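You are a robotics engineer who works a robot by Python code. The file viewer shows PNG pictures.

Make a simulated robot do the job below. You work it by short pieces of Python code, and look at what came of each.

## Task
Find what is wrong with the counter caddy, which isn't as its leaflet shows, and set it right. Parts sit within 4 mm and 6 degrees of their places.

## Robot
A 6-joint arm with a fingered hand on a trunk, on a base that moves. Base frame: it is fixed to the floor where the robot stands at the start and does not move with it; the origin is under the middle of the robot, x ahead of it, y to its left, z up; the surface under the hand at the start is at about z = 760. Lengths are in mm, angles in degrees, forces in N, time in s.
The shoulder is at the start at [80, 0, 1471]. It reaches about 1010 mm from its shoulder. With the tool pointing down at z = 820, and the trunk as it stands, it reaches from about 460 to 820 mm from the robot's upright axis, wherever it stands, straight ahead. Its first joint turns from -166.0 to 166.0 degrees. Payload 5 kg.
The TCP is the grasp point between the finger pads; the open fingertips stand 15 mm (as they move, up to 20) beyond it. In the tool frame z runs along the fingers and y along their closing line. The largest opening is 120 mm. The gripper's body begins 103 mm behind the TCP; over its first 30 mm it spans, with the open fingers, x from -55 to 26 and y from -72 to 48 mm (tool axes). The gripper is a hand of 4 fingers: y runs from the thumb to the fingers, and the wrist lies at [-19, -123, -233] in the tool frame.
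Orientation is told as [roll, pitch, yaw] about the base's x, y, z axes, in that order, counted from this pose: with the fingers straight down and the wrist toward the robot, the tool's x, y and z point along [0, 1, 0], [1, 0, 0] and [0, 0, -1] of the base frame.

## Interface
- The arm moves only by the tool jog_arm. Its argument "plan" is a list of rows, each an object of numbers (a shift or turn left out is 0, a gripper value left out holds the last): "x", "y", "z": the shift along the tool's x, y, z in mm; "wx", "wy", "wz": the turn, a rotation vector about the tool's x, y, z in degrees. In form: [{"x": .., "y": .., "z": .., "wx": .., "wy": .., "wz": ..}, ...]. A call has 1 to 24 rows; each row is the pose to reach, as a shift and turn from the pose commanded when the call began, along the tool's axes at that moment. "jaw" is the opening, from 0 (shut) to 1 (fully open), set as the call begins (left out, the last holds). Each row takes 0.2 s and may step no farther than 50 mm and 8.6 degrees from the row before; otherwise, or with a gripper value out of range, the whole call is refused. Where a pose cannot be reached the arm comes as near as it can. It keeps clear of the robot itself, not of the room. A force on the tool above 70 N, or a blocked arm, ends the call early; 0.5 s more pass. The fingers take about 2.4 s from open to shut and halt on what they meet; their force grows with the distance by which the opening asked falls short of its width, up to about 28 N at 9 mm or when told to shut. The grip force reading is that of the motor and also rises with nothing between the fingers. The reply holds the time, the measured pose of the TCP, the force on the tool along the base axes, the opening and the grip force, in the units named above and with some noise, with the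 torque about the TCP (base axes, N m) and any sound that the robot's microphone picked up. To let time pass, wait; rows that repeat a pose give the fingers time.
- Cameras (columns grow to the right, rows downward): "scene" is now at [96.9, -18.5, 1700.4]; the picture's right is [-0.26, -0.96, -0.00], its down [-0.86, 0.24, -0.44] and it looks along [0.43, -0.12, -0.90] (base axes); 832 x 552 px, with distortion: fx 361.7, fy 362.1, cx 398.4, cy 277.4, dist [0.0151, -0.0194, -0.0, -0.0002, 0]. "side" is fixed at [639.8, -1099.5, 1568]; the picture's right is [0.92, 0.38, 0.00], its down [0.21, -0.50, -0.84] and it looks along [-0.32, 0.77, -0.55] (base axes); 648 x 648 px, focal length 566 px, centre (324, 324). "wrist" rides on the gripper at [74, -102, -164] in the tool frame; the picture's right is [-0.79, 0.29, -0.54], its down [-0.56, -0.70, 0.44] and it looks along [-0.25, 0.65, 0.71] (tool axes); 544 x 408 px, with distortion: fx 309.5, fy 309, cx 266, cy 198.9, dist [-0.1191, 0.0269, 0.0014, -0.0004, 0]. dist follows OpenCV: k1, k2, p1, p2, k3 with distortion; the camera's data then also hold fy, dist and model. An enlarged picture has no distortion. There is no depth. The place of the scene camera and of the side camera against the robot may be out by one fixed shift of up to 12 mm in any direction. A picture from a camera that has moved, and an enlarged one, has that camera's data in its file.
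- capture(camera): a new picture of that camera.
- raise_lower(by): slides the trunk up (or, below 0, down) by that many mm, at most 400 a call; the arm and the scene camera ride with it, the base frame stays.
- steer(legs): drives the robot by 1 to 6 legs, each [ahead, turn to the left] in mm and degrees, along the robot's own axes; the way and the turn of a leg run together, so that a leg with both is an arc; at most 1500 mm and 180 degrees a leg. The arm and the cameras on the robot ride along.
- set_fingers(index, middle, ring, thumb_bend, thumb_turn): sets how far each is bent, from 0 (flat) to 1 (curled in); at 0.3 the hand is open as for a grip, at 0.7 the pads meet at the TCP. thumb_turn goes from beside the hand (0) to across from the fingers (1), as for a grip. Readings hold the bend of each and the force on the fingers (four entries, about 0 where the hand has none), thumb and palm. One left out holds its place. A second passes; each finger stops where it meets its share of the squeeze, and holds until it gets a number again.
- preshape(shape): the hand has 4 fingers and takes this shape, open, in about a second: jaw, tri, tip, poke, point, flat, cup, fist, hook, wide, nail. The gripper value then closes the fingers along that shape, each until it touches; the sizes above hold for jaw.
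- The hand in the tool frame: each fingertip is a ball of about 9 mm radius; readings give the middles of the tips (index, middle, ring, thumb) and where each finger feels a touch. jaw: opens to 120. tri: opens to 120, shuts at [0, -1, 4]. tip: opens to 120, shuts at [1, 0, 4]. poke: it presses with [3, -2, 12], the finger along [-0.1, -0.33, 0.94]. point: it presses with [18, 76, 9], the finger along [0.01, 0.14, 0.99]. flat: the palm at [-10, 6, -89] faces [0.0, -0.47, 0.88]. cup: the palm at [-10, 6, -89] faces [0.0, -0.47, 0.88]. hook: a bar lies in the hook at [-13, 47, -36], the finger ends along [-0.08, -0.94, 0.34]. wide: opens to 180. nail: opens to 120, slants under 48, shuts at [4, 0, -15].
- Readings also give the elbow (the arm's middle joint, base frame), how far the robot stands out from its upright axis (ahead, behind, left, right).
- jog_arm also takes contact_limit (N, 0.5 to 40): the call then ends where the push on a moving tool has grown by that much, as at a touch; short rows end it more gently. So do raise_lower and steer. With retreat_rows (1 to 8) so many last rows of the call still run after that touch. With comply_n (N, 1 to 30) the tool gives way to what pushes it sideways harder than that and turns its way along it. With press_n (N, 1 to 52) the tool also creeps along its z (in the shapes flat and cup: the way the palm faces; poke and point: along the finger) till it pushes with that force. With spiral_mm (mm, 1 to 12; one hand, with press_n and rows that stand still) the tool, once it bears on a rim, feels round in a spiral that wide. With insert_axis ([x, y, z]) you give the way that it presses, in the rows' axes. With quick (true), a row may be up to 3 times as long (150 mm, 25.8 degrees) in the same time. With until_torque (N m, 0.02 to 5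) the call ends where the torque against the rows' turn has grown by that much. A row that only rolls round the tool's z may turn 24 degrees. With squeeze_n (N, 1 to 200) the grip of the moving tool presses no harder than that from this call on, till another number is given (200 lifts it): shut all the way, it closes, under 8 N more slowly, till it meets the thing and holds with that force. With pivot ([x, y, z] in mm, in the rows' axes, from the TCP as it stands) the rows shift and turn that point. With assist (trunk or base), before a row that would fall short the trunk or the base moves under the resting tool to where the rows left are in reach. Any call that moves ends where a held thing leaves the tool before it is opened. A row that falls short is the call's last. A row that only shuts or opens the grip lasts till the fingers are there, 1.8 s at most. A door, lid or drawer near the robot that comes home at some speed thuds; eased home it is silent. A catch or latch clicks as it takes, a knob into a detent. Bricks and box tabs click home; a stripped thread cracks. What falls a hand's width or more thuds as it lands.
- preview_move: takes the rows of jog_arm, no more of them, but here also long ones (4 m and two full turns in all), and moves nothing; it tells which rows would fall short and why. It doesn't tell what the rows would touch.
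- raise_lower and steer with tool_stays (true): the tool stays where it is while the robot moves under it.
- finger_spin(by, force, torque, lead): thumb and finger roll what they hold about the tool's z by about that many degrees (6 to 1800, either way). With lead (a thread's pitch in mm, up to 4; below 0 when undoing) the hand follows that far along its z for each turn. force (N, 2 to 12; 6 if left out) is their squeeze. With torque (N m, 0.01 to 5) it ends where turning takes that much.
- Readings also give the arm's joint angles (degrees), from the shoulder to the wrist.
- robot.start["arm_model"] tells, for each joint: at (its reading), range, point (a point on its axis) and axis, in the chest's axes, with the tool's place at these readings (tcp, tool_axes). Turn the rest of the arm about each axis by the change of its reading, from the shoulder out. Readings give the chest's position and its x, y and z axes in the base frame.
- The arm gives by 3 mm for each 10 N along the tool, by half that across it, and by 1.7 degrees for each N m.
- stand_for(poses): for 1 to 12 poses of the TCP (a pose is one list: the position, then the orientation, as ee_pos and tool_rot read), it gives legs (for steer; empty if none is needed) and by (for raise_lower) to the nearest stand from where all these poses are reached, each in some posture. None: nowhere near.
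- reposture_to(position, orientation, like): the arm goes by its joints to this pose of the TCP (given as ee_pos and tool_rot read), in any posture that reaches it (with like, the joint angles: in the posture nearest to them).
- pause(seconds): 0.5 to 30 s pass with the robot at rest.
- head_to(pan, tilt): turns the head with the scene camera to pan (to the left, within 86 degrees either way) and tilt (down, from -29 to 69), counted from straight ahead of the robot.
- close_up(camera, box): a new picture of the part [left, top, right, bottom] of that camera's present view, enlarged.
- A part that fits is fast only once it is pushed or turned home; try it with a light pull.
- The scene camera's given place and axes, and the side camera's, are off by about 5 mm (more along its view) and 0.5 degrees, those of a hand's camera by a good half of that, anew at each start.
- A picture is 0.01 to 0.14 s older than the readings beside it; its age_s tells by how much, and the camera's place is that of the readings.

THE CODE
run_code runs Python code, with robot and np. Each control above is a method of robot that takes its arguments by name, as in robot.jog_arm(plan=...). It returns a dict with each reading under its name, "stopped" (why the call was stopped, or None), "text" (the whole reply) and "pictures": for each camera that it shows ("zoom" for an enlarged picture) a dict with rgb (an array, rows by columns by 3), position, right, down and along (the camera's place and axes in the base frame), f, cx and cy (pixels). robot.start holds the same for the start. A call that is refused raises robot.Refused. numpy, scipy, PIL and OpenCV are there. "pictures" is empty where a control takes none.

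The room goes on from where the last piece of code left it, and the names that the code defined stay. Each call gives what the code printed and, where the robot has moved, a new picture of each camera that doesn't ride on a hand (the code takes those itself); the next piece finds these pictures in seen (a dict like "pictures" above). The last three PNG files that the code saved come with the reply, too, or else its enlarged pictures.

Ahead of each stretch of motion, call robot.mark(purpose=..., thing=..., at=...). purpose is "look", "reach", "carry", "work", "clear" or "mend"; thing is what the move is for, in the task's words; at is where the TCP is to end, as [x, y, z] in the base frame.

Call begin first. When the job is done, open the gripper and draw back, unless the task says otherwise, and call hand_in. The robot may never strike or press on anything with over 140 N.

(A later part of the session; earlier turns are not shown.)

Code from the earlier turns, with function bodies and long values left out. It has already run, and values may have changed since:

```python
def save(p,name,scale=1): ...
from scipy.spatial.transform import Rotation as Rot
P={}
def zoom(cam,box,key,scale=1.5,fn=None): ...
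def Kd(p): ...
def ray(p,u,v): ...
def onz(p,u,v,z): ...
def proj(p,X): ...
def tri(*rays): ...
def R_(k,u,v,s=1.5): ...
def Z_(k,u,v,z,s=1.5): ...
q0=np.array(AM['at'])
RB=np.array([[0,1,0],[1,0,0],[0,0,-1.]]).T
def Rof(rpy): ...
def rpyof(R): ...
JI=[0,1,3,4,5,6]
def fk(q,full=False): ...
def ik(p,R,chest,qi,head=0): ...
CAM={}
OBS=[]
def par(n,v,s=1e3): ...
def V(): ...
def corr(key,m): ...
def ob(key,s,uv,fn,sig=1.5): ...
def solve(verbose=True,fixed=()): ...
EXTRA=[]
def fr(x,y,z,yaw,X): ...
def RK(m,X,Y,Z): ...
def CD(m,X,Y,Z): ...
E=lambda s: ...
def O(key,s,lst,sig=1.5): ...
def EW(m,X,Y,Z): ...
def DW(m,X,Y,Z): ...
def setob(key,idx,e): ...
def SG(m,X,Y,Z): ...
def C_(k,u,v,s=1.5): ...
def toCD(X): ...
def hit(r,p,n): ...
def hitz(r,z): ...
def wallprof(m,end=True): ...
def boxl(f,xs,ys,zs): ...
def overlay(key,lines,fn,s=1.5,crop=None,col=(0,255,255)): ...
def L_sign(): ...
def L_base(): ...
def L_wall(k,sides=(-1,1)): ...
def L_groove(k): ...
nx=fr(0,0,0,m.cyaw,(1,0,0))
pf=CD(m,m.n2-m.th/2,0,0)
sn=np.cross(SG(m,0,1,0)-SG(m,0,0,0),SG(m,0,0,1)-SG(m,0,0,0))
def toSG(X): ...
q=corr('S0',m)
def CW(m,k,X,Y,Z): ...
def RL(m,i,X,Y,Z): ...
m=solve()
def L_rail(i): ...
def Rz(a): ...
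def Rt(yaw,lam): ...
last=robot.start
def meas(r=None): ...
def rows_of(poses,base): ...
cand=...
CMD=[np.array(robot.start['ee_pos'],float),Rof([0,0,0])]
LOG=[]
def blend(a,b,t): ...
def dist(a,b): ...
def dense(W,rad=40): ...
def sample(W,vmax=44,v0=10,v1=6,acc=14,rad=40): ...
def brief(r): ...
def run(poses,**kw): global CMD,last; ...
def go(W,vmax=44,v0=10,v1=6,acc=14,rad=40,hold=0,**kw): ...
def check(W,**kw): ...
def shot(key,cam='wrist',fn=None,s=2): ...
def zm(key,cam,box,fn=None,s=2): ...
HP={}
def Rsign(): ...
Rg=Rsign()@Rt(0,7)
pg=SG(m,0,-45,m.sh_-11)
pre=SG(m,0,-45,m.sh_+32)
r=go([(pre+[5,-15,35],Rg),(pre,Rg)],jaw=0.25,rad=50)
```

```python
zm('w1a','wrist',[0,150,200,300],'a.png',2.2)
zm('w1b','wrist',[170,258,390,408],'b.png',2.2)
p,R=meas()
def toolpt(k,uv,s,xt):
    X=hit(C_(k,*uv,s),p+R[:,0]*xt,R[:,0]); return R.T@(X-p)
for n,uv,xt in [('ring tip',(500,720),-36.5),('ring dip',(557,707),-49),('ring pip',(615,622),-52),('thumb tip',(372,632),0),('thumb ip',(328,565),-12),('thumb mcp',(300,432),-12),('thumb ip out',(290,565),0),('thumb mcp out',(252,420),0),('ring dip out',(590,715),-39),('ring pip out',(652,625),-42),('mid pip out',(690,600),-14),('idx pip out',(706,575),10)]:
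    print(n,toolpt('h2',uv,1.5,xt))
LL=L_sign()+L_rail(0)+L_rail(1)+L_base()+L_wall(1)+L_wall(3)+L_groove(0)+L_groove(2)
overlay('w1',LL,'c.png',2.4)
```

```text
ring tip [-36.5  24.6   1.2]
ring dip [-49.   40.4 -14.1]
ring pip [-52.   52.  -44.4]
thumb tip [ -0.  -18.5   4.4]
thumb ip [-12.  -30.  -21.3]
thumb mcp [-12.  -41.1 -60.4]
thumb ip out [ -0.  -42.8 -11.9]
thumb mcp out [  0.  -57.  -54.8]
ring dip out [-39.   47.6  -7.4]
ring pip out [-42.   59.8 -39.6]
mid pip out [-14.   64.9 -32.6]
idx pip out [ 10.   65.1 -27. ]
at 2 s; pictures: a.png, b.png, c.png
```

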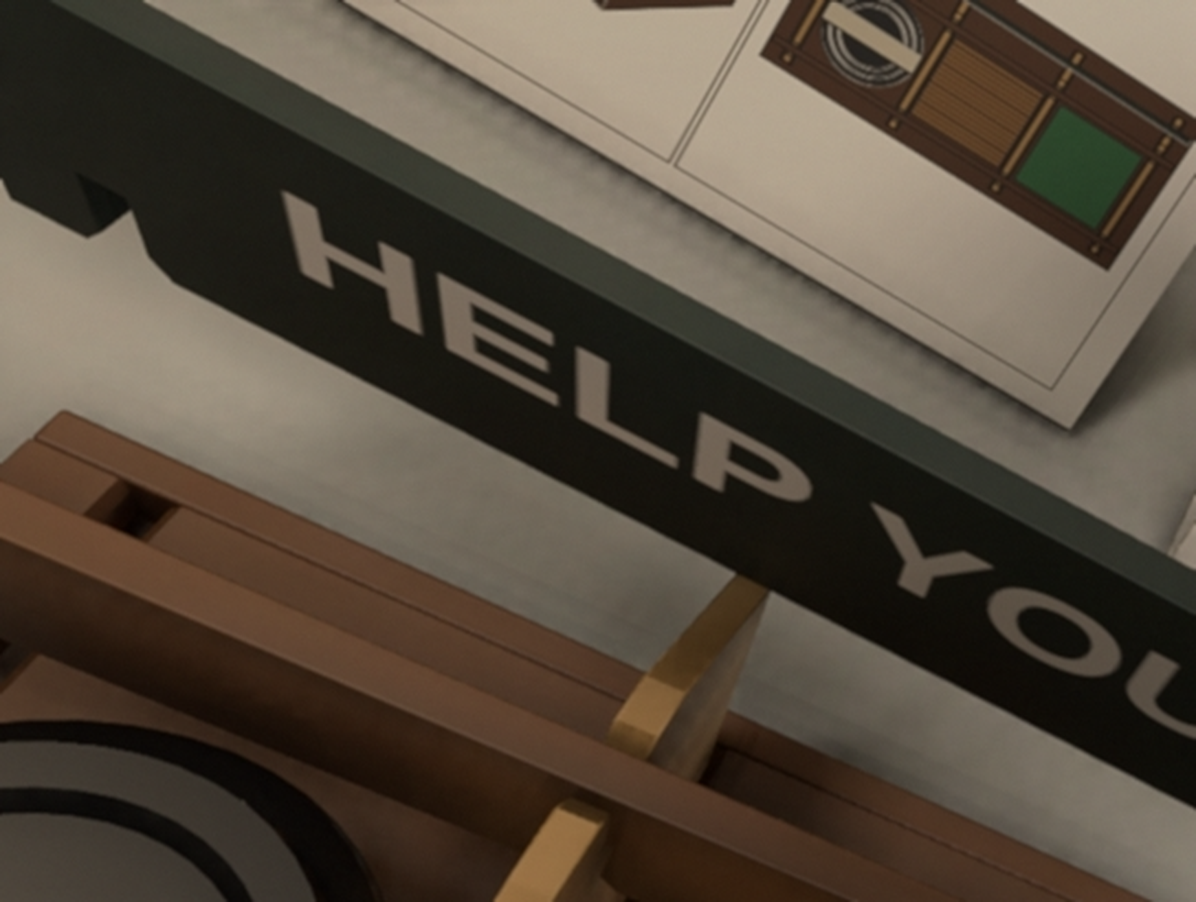

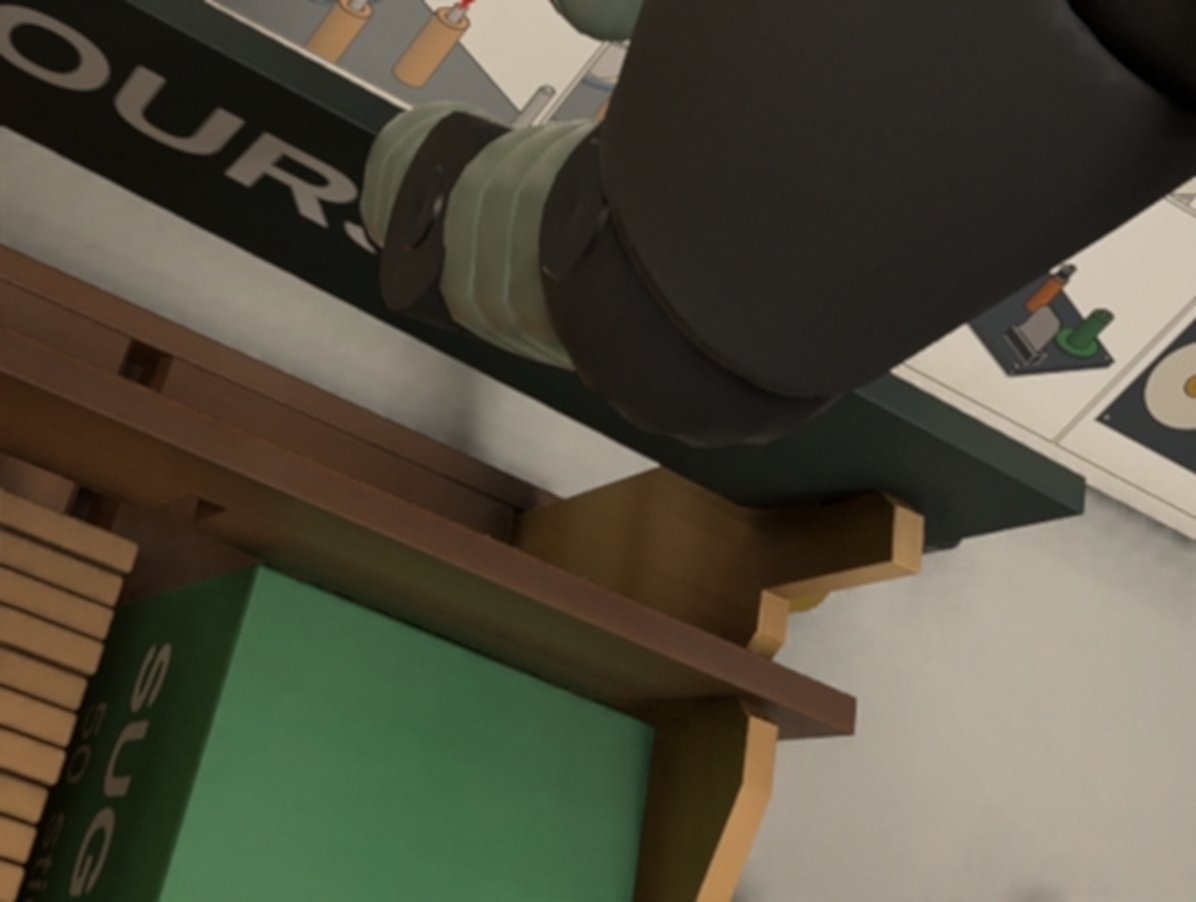

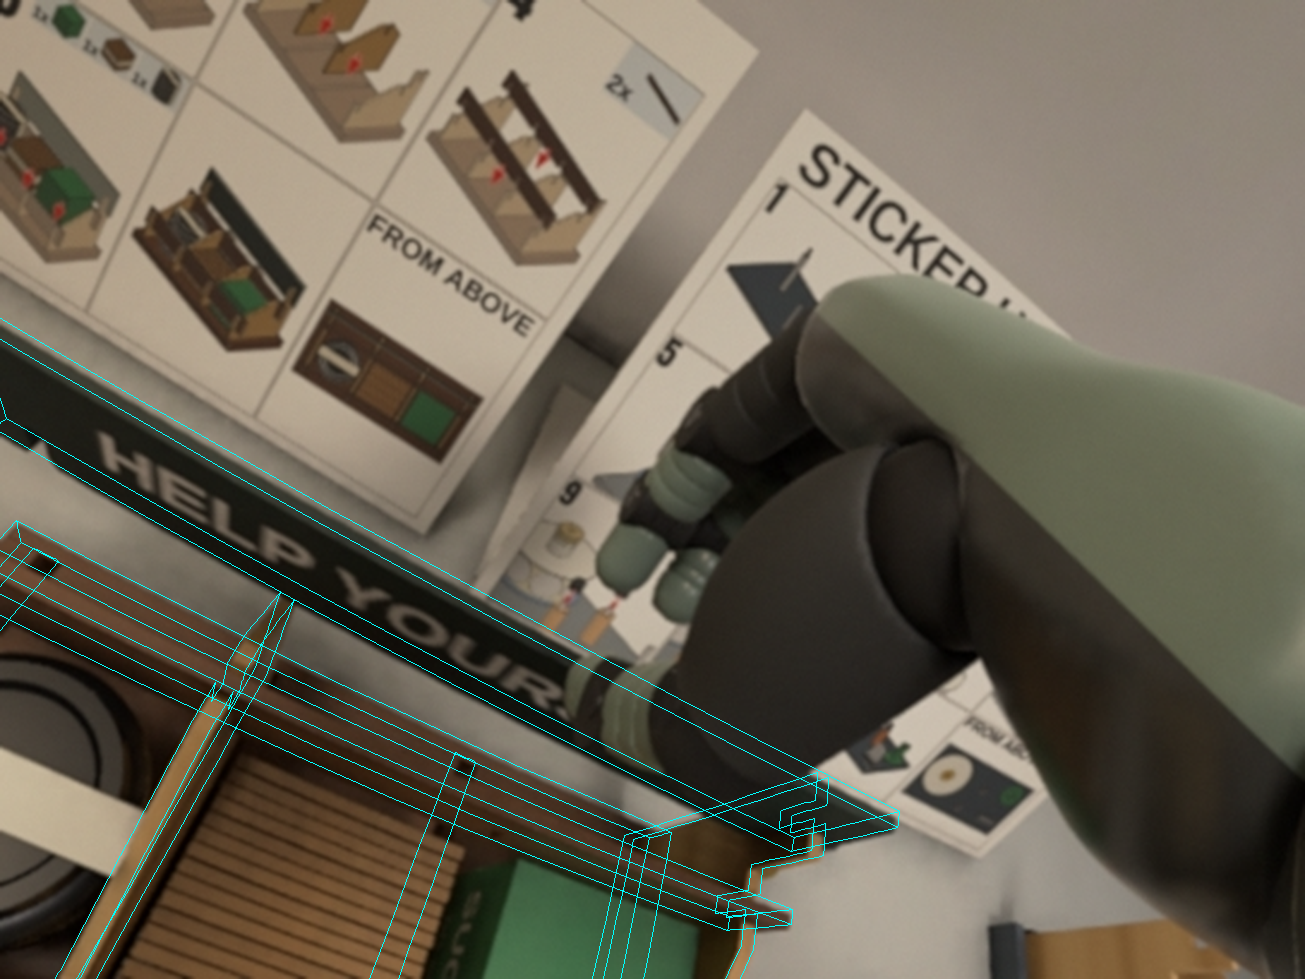

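```python
par('gx',75.3,3);par('gc',5.3,2)
O('w1a',2.2,[((64,409),'CD(m,m.bD/2,m.bL/2,m.bH)'),((122,478),'CD(m,m.gx,1.5*m.sp+m.gc,m.bH)'),((178,505),'CD(m,m.gx,1.5*m.sp-m.gc,m.bH)'),((79,174),'SG(m,-m.th/2,1.5*m.sp+m.nw/2,m.nd)'),((9,196),'SG(m,-m.th/2,m.rl/2,0)'),((613,722),'CW(m,1,m.xt,m.th/2,m.h2)'),((652,738),'CW(m,1,m.xt,-m.th/2,m.h2)')],4)
O('w1b',2.2,[((133,337),'CD(m,m.gx,-.5*m.sp+m.gc,m.bH)'),((172,357),'CD(m,m.gx,-.5*m.sp-m.gc,m.bH)'),((1083,513),'SG(m,-m.th/2,-m.rl/2,m.sh_)'),((1086,479),'SG(m,m.th/2,-m.rl/2,m.sh_)'),((854,733),'RL(m,1,-m.th/2,-m.rl/2,m.rh)'),((855,698),'RL(m,1,m.th/2,-m.rl/2,m.rh)'),((891,575),'CW(m,3,m.xt,m.th/2,m.h3)'),((921,571),'CW(m,3,m.xt,-m.th/2,m.h3)')],3)
O('s3',2,[((1098,672),'CD(m,m.gx,-.5*m.sp+m.gc,m.bH)'),((1090,706),'CD(m,m.gx,-.5*m.sp-m.gc,m.bH)')],3)
for n,v in dict(gX=-14,gY=-101,gZ=99,gW=81,gD=80,gYaw=0).items(): par(n,v)
def GB(m,a,b,z=None): 
    v=fr(m.gX,m.gY,0,m.gYaw,(a*m.gD/2,b*m.gW/2,m.gZ if z is None else z)); return CD(m,*v)
O('w1b',2.2,[((257,565),'GB(m,1,1)'),((655,728),'GB(m,1,-1)')],3)
O('c3',1.5,[((540,585),'GB(m,1,1)'),((953,491),'GB(m,1,-1)')],3)
O('s3',2,[((427,226),'GB(m,-1,1)'),((304,472),'GB(m,-1,-1)')],3)
p,R=meas()
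for uv,t in [((370,632),[-0.4,-20.9,1.9]),((500,720),[-36.5,25.2,0])]:
    X=p+R@np.array(t); ob('h2',1.5,uv,(lambda X:lambda m:X)(X),7)
O('h2',1.5,[((398,521),'RL(m,1,-m.th/2,m.rl/2,m.rh)'),((505,817),'CD(m,m.bD/2,m.bL/2,m.bH)')],2)
m=solve()
print('stirrers back right top',toCD(tri(C_('w1b',139,545,2.2),C_('c3',459,641))[0]))
Rg=Rsign()@Rt(0,7); pg=SG(m,0,-45,m.sh_-11); print(pg,rpyof(Rg))
```

```text
c2 10 rms 1.0 []
c3 14 rms 0.6 []
h1 2 rms 1.0 []
h2 4 rms 1.3 []
r1 5 rms 0.8 []
r3 24 rms 0.6 []
r4 16 rms 0.9 []
r5 43 rms 0.8 []
s2 7 rms 1.1 []
s3 26 rms 0.9 []
w0 1 rms 1.4 []
w1a 7 rms 6.4 [(np.int64(5), [5.6, -10.5]), (np.int64(6), [6.0, -10.1])]
w1b 10 rms 1.5 [(np.int64(6), [0.2, -3.6])]
side_t0 -0.67(3.1), side_w0 -0.09(0.1), side_t1 0.11(2.9), side_w1 -0.15(0.1), side_t2 -1.81(4.3), side_w2 0.14(0.1), scene_t0 -0.27(3.1), scene_w0 -0.21(0.1), scene_t1 1.34(3.0), scene_w1 -0.21(0.1), scene_t2 3.73(3.7), scene_w2 -0.23(0.1), wrist_t0 0.88(1.8), wrist_w0 -0.06(0.2), wrist_t1 -2.06(1.2), wrist_w1 -0.62(0.3), wrist_t2 -0.24(1.5), wrist_w2 0.04(0.1), sh0 -1.15(2.9), sh1 -0.84(3.2), sh2 -2.69(3.3), tz 759.59(1.5), rx 443.15(1.3), ry -485.35(2.3), ryaw -0.86(0.2), rL 168.86(0.6), rH 22.37(0.4), rp 37.90(0.1), re 13.85(0.2), rw 7.47(0.4), rc 1.64(0.2), rf 4.26(0.5), cx 500.48(1.0), cy -21.22(2.1), cyaw -0.45(0.1), bL 335.53(1.3), bD 164.24(0.7), bH 22.26(0.5), wL 149.42(0.6), th 5.58(0.1), h1 73.30(0.5), h2 113.34(0.6), h3 148.09(0.7), n1 -61.87(0.3), n2 32.97(0.2), n3 60.83(0.3), nw 6.78(0.2), nd 19.79(0.2), xs -48.74(0.3), xe 17.12(0.2), xt 45.85(0.2), eX 89.48(0.4), eY -0.43(0.3), eT -0.00(0.2), dX 89.45(0.4), dY -0.13(0.4), dT -0.14(0.3), bf 10.12(0.5), sp 99.54(0.4), rl 335.05(1.2), rh 39.22(0.3), rz1 44.22(0.9), rz2 84.41(0.5), sh_ 61.08(0.4), sz 119.39(0.6), sT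 -5.74(0.2), sYaw -4.48(0.1), hb 88.25(0.6), sLean -2.52(0.2), sX 1.37(0.3), sY 5.13(0.4), lean 2.92(0.2), ry1 3.02(1.0), ry2 4.40(0.4), gx 75.51(0.4), gc 4.84(0.3), gX -14.28(0.3), gY -99.86(0.6), gZ 97.39(0.7), gW 80.91(0.6), gD 80.51(0.6), gYaw -0.28(0.3)
stirrers back right top [ 25.1 -43.1  84.6]
[568.7 -57.3 918.3] [ 1.3 -2.5 -4.7]
at 2 s; pictures: none, as the robot has not moved
```

```python
def delob(key,idxs):
    ii=[i for i,o in enumerate(OBS) if o[0]==key]
    for j in sorted(idxs,reverse=True): del OBS[ii[j]]
delob('w1a',[5,6])
m=solve()
Rg=Rsign()@Rt(0,7); pg=SG(m,0,-45,m.sh_-11); print(pg,rpyof(Rg))
if np.linalg.norm(pg-[568.8,-58,919])<4:
    robot.mark(purpose='reach',thing='sign of the counter caddy',at=pg.tolist())
    go([(pg,Rg)],vmax=18,acc=6)
    r=run([tuple(CMD)]*2,jaw=0); print(r['text'])
    zm('h3','side',[425,260,535,370],'a.png',1.5)
```

```text
c2 10 rms 0.9 []
c3 14 rms 0.5 []
h1 2 rms 0.8 []
h2 4 rms 1.3 []
r1 5 rms 0.8 []
r3 24 rms 0.5 []
r4 16 rms 0.8 []
r5 43 rms 0.8 []
s2 7 rms 1.1 []
s3 26 rms 0.8 []
w0 1 rms 1.5 []
w1a 5 rms 0.6 []
w1b 10 rms 1.6 [(np.int64(6), [0.7, -4.3])]
side_t0 -1.27(3.1), side_w0 -0.07(0.1), side_t1 0.11(2.9), side_w1 -0.11(0.1), side_t2 -1.42(4.2), side_w2 0.20(0.1), scene_t0 0.32(3.1), scene_w0 -0.23(0.1), scene_t1 0.39(2.9), scene_w1 -0.22(0.1), scene_t2 3.61(3.6), scene_w2 -0.18(0.1), wrist_t0 0.08(1.8), wrist_w0 0.08(0.2), wrist_t1 -1.70(1.2), wrist_w1 -0.15(0.2), wrist_t2 -1.99(1.5), wrist_w2 -0.15(0.1), sh0 -1.10(2.9), sh1 -2.27(3.2), sh2 -2.07(3.2), tz 760.83(1.5), rx 443.04(1.3), ry -486.90(2.2), ryaw -0.92(0.1), rL 168.73(0.6), rH 22.41(0.4), rp 37.86(0.1), re 13.84(0.2), rw 7.46(0.4), rc 1.64(0.2), rf 4.33(0.5), cx 500.93(1.0), cy -22.96(2.0), cyaw -0.53(0.1), bL 335.41(1.3), bD 164.03(0.7), bH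 22.18(0.5), wL 149.32(0.6), th 5.60(0.1), h1 73.26(0.5), h2 113.30(0.6), h3 147.93(0.7), n1 -61.82(0.3), n2 32.92(0.2), n3 60.82(0.3), nw 6.78(0.2), nd 19.78(0.2), xs -48.70(0.3), xe 17.11(0.2), xt 45.98(0.2), eX 89.42(0.4), eY -0.40(0.3), eT -0.03(0.2), dX 89.42(0.3), dY -0.09(0.4), dT -0.20(0.3), bf 10.25(0.5), sp 99.46(0.4), rl 334.79(1.2), rh 39.22(0.3), rz1 44.30(0.9), rz2 84.40(0.5), sh_ 61.14(0.4), sz 119.37(0.6), sT -5.52(0.2), sYaw -4.27(0.1), hb 88.16(0.6), sLean -2.41(0.2), sX 1.23(0.3), sY 4.96(0.4), lean 2.78(0.2), ry1 2.77(1.0), ry2 4.20(0.4), gx 75.26(0.4), gc 4.84(0.3), gX -14.39(0.3), gY -99.88(0.6), gZ 97.37(0.7), gW 81.16(0.6), gD 80.24(0.6), gYaw -0.19(0.3)
[568.6 -59.4 920. ] [ 1.5 -2.4 -4.6]
t 3.6 stop None p [567.9 -58.  920.5] err [-0.7  1.4  0.5] [0.23, -0.02, 0.18] F [-0.3, 0.9, -0.2] M [-0.02, -0.02, 0.0] open 29.0 grip 0.0 ff [0.1, 0.1, 0.0, 0.0, 0.0, 0.0] chest [0.3, 0.5, 1470.4] {}
t 5.5 stop None p [568.2 -58.4 920.4] err [-0.4  1.   0.4] [0.12, -0.12, 0.27] F [1.6, 0.1, 0.5] M [-0.09, -0.05, 0.18] open 2.3 grip 27.7 ff [13.9, 8.7, 4.7, 0.1, 25.7, 0.1] chest [0.4, 0.5, 1470.4] {}
time: 5.5
ee_pos: [568.2, -58.4, 920.4]
tool_rot: [1.6, -2.5, -4.3]
wrist_force: [1.6, 0.1, 0.5]
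mean force: [0.79, -0.09, 0.3]
moment: [-0.09, -0.05, 0.18]
opening: 2.3
grasp_force: 27.7
shape: jaw
bend: [0.7, 0.7, 0.7, 0.68, 1.0]
finger forces: [13.9, 8.7, 4.7, 0.1, 25.7, 0.1]
fingertips: [[8.0, 7.8, 4.4], [-14.6, 8.3, 3.8], [-36.2, 8.0, 0.2], [0.5, -11.0, 3.4]]
touch: [[7.8, 1.9, 3.7], [-14.4, 2.4, 3.7], [-36.4, 1.9, 0.4], [0.3, -4.4, 2.2]]
joint angles: [11.9, -1.4, 0.0, 112.0, 6.4, -71.6, -7.0]
elbow: [109.3, -2.3, 1060.9]
joints allow a turn about the tool's z of: [100.0, -100.0]
trunk travel left (down, up): [-750.0, 90.0]
robot x, y, heading: [-4.5, 0.4, 0.3]
stands out: [624.0, 296.0, 338.0, 338.0]
chest position: [0.4, 0.5, 1470.4]
chest axes: [[1.0, 0.0, -0.0001], [0.0, 1.0, 0.0001], [0.0001, -0.0001, 1.0]]
head pan, tilt: [-15.4, 63.6]
at 6 s; pictures: scene, side, a.png
```

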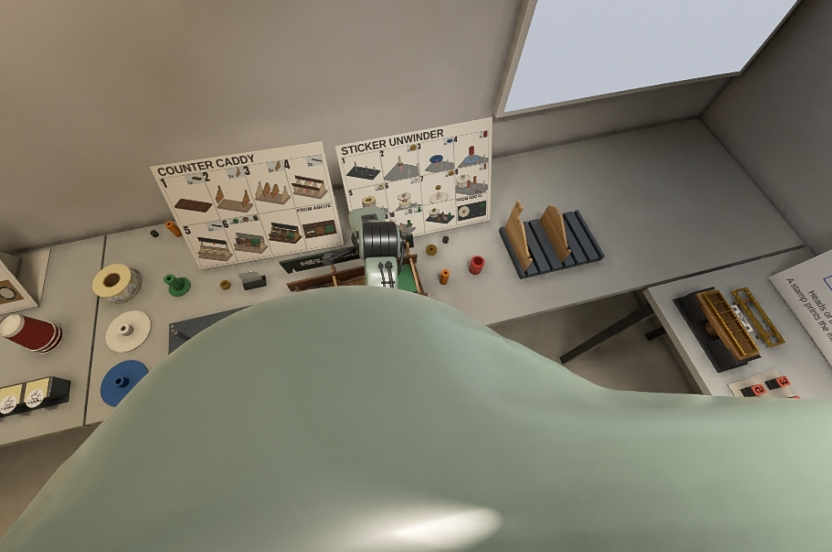

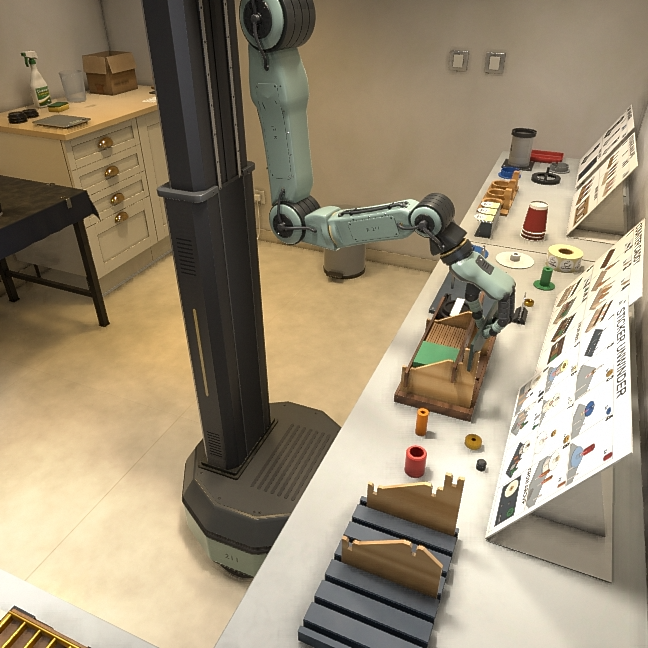

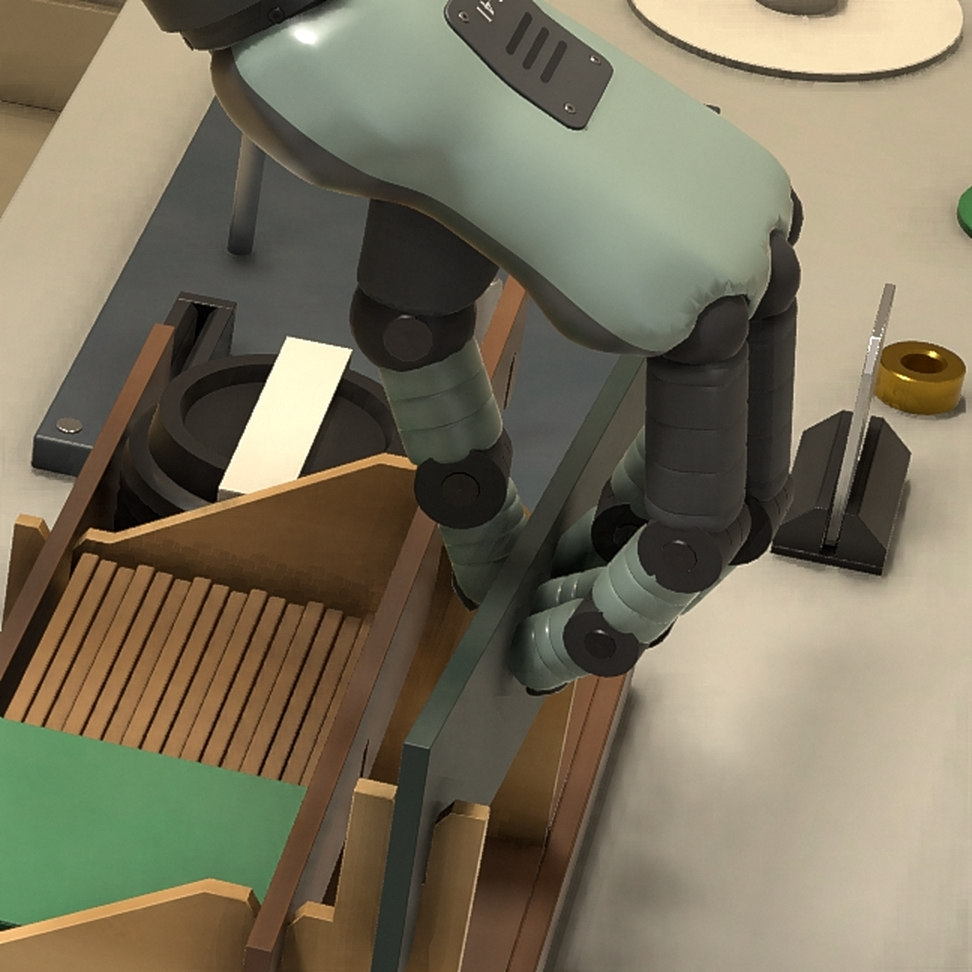

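```python
piv=SG(m,0,-1.5*m.sp,m.nd)
Rn=Rz(m.cyaw+0.8)@Rt(0,7)
p1=piv+Rn@CMD[1].T@(CMD[0]-piv)
print(p1)
robot.mark(purpose='carry',thing='sign of the counter caddy',at=(p1+[0,0,60]).tolist())
r=go([(p1+[0,0,1],Rn,6),(p1+[0,0,60],Rn)],vmax=12,v0=5,acc=3,contact_limit=10)
print(r['fingertips'],r.get('touch'))
zm('g1','side',[425,255,545,375],'a.png',2)
zm('g2','scene',[270,215,430,321],'b.png',1.5)
```

```text
[560.5 -61.6 930.2]
t 8.6 stop stopped in row 9: the force on the tool changed by as much as was asked; the commanded pose now lies on the row's line, as far along as the tool got p [560.6 -61.  959.5] err [0. 0. 0.] [0.0, 0.0, 0.0] F [1.1, -0.7, -5.2] M [-0.02, -0.05, 0.09] open 1.3 grip 28.0 ff [13.7, 8.2, 3.3, 0.0, 24.4, 0.0] chest [1.6, 0.7, 1470.1] {}
time: 8.6
ee_pos: [560.6, -61.0, 959.5]
tool_rot: [6.8, 0.0, 0.4]
wrist_force: [1.1, -0.7, -5.2]
moment: [-0.02, -0.05, 0.09]
opening: 1.3
grasp_force: 28.0
shape: jaw
bend: [0.7, 0.7, 0.71, 0.68, 1.0]
finger forces: [13.7, 8.2, 3.3, 0.0, 24.4, 0.0]
fingertips: [[8.0, 7.8, 4.4], [-14.6, 8.3, 3.8], [-34.7, 6.7, -0.4], [1.3, -10.6, 3.7]]
touch: [[9.3, 1.9, 5.1], [-13.4, 0.9, 4.2], [-34.8, 0.1, -0.7], [0.2, -4.1, 3.2]]
joint angles: [16.9, 2.0, 0.0, 115.5, 15.8, -83.1, -12.0]
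elbow: [130.7, -15.4, 1065.6]
joints allow a turn about the tool's z of: [90.0, -80.0]
trunk travel left (down, up): [-750.0, 90.0]
robot x, y, heading: [-4.5, 0.4, 0.3]
stands out: [618.0, 296.0, 338.0, 338.0]
chest position: [1.6, 0.7, 1470.1]
chest axes: [[1.0, -0.0001, -0.0008], [0.0001, 1.0, 0.0001], [0.0008, -0.0001, 1.0]]
head pan, tilt: [-15.4, 63.6]
stopped in row 9: the force on the tool changed by as much as was asked; the commanded pose now lies on the row's line, as far along as the tool got
[[8.0, 7.8, 4.4], [-14.6, 8.3, 3.8], [-34.7, 6.7, -0.4], [1.3, -10.6, 3.7]] [[9.3, 1.9, 5.1], [-13.4, 0.9, 4.2], [-34.8, 0.1, -0.7], [0.2, -4.1, 3.2]]
at 9 s; pictures: scene, side, a.png, b.png
```

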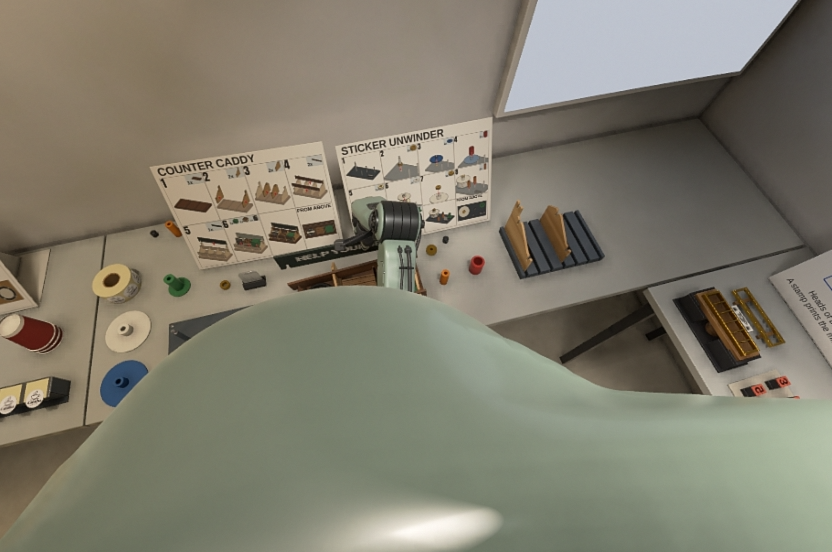

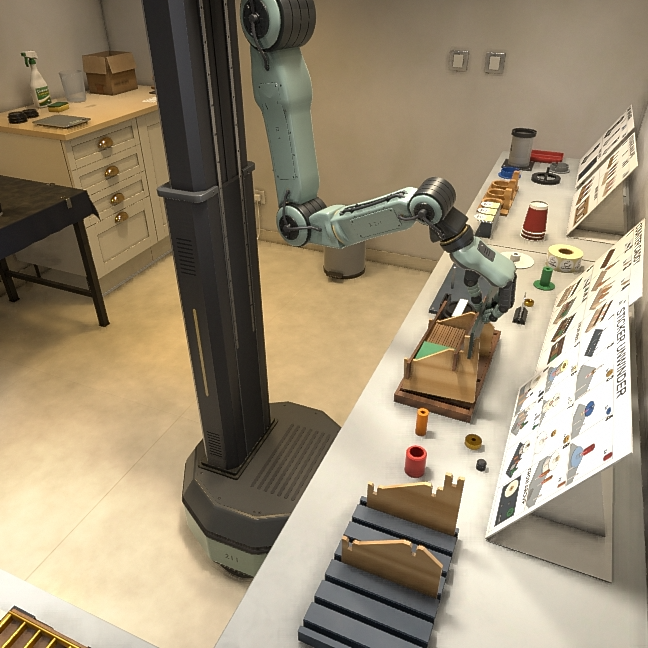

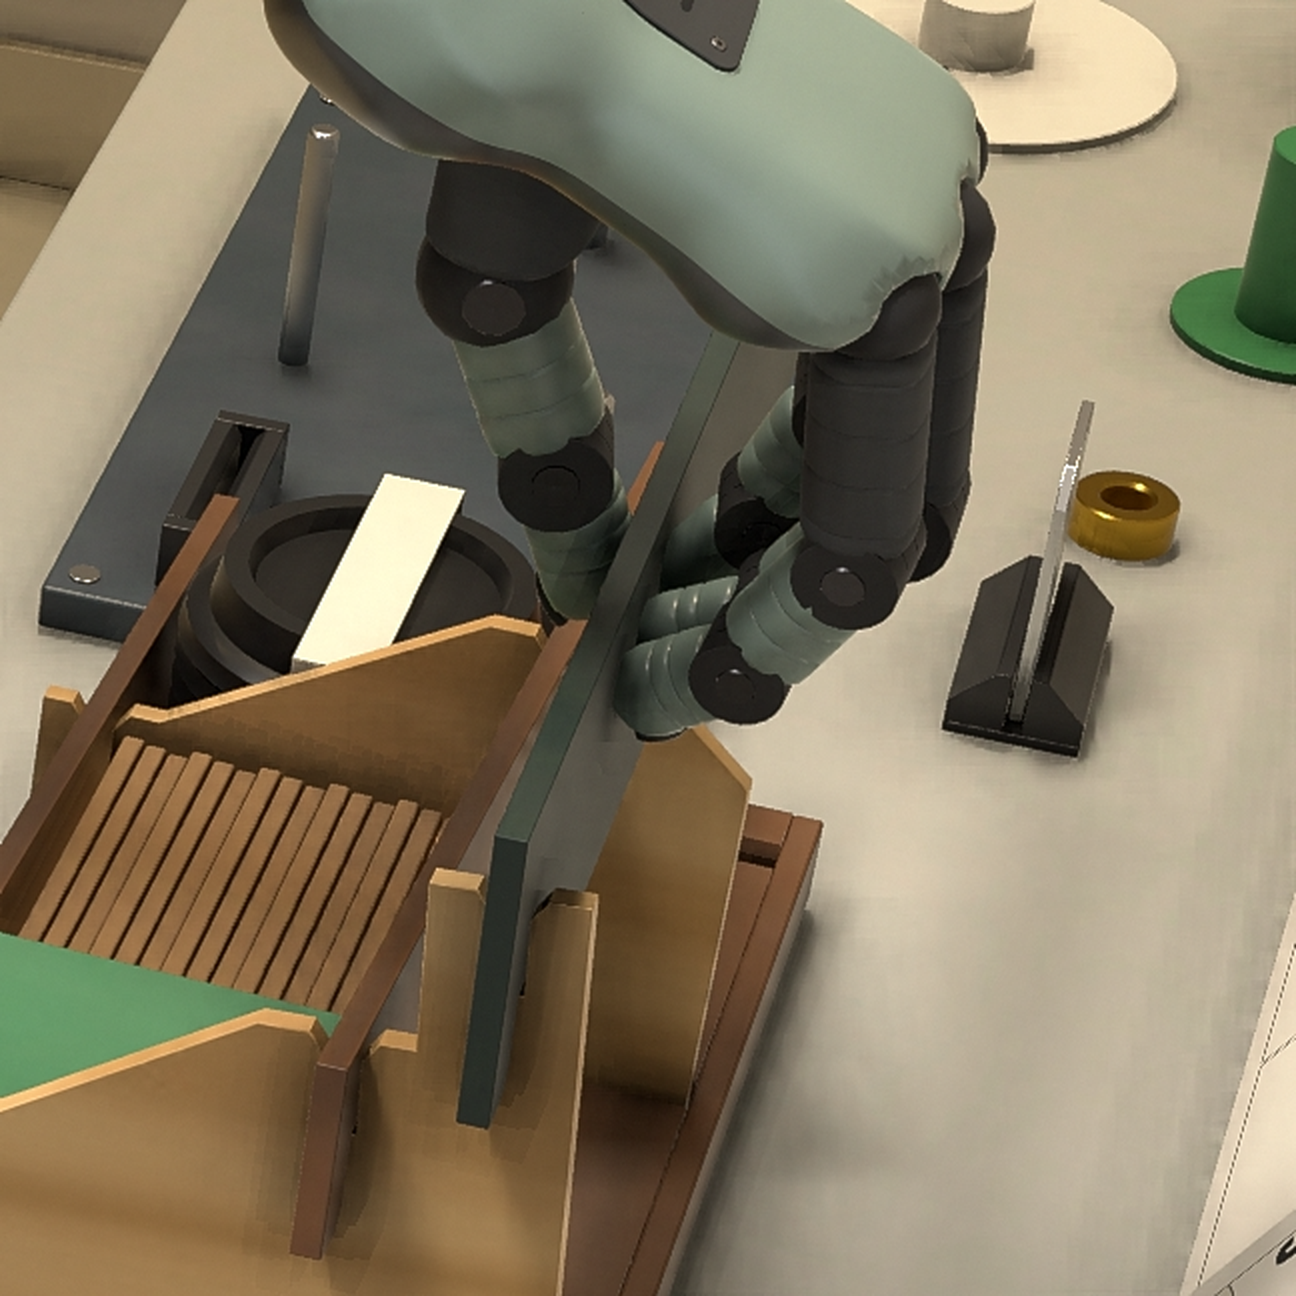

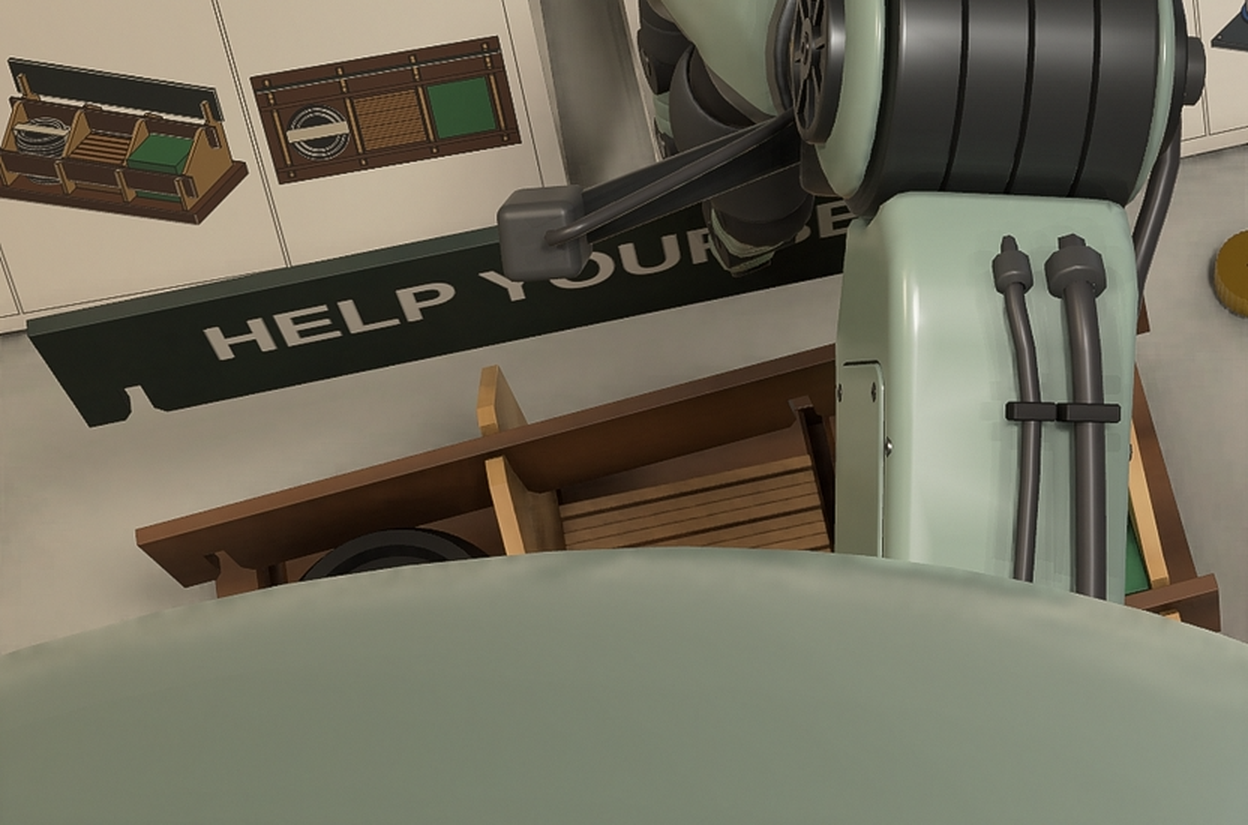

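```python
zm('g3','side',[388,315,503,430],'a.png',2)
overlay('g3',L_rail(0)+L_rail(1)+L_base()+L_wall(1)+L_wall(3)+L_groove(3),'b.png',2)
zm('g4','wrist',[0,150,400,408],'c.png',2.2)
```

```text
at 9 s; pictures: a.png, b.png, c.png
```

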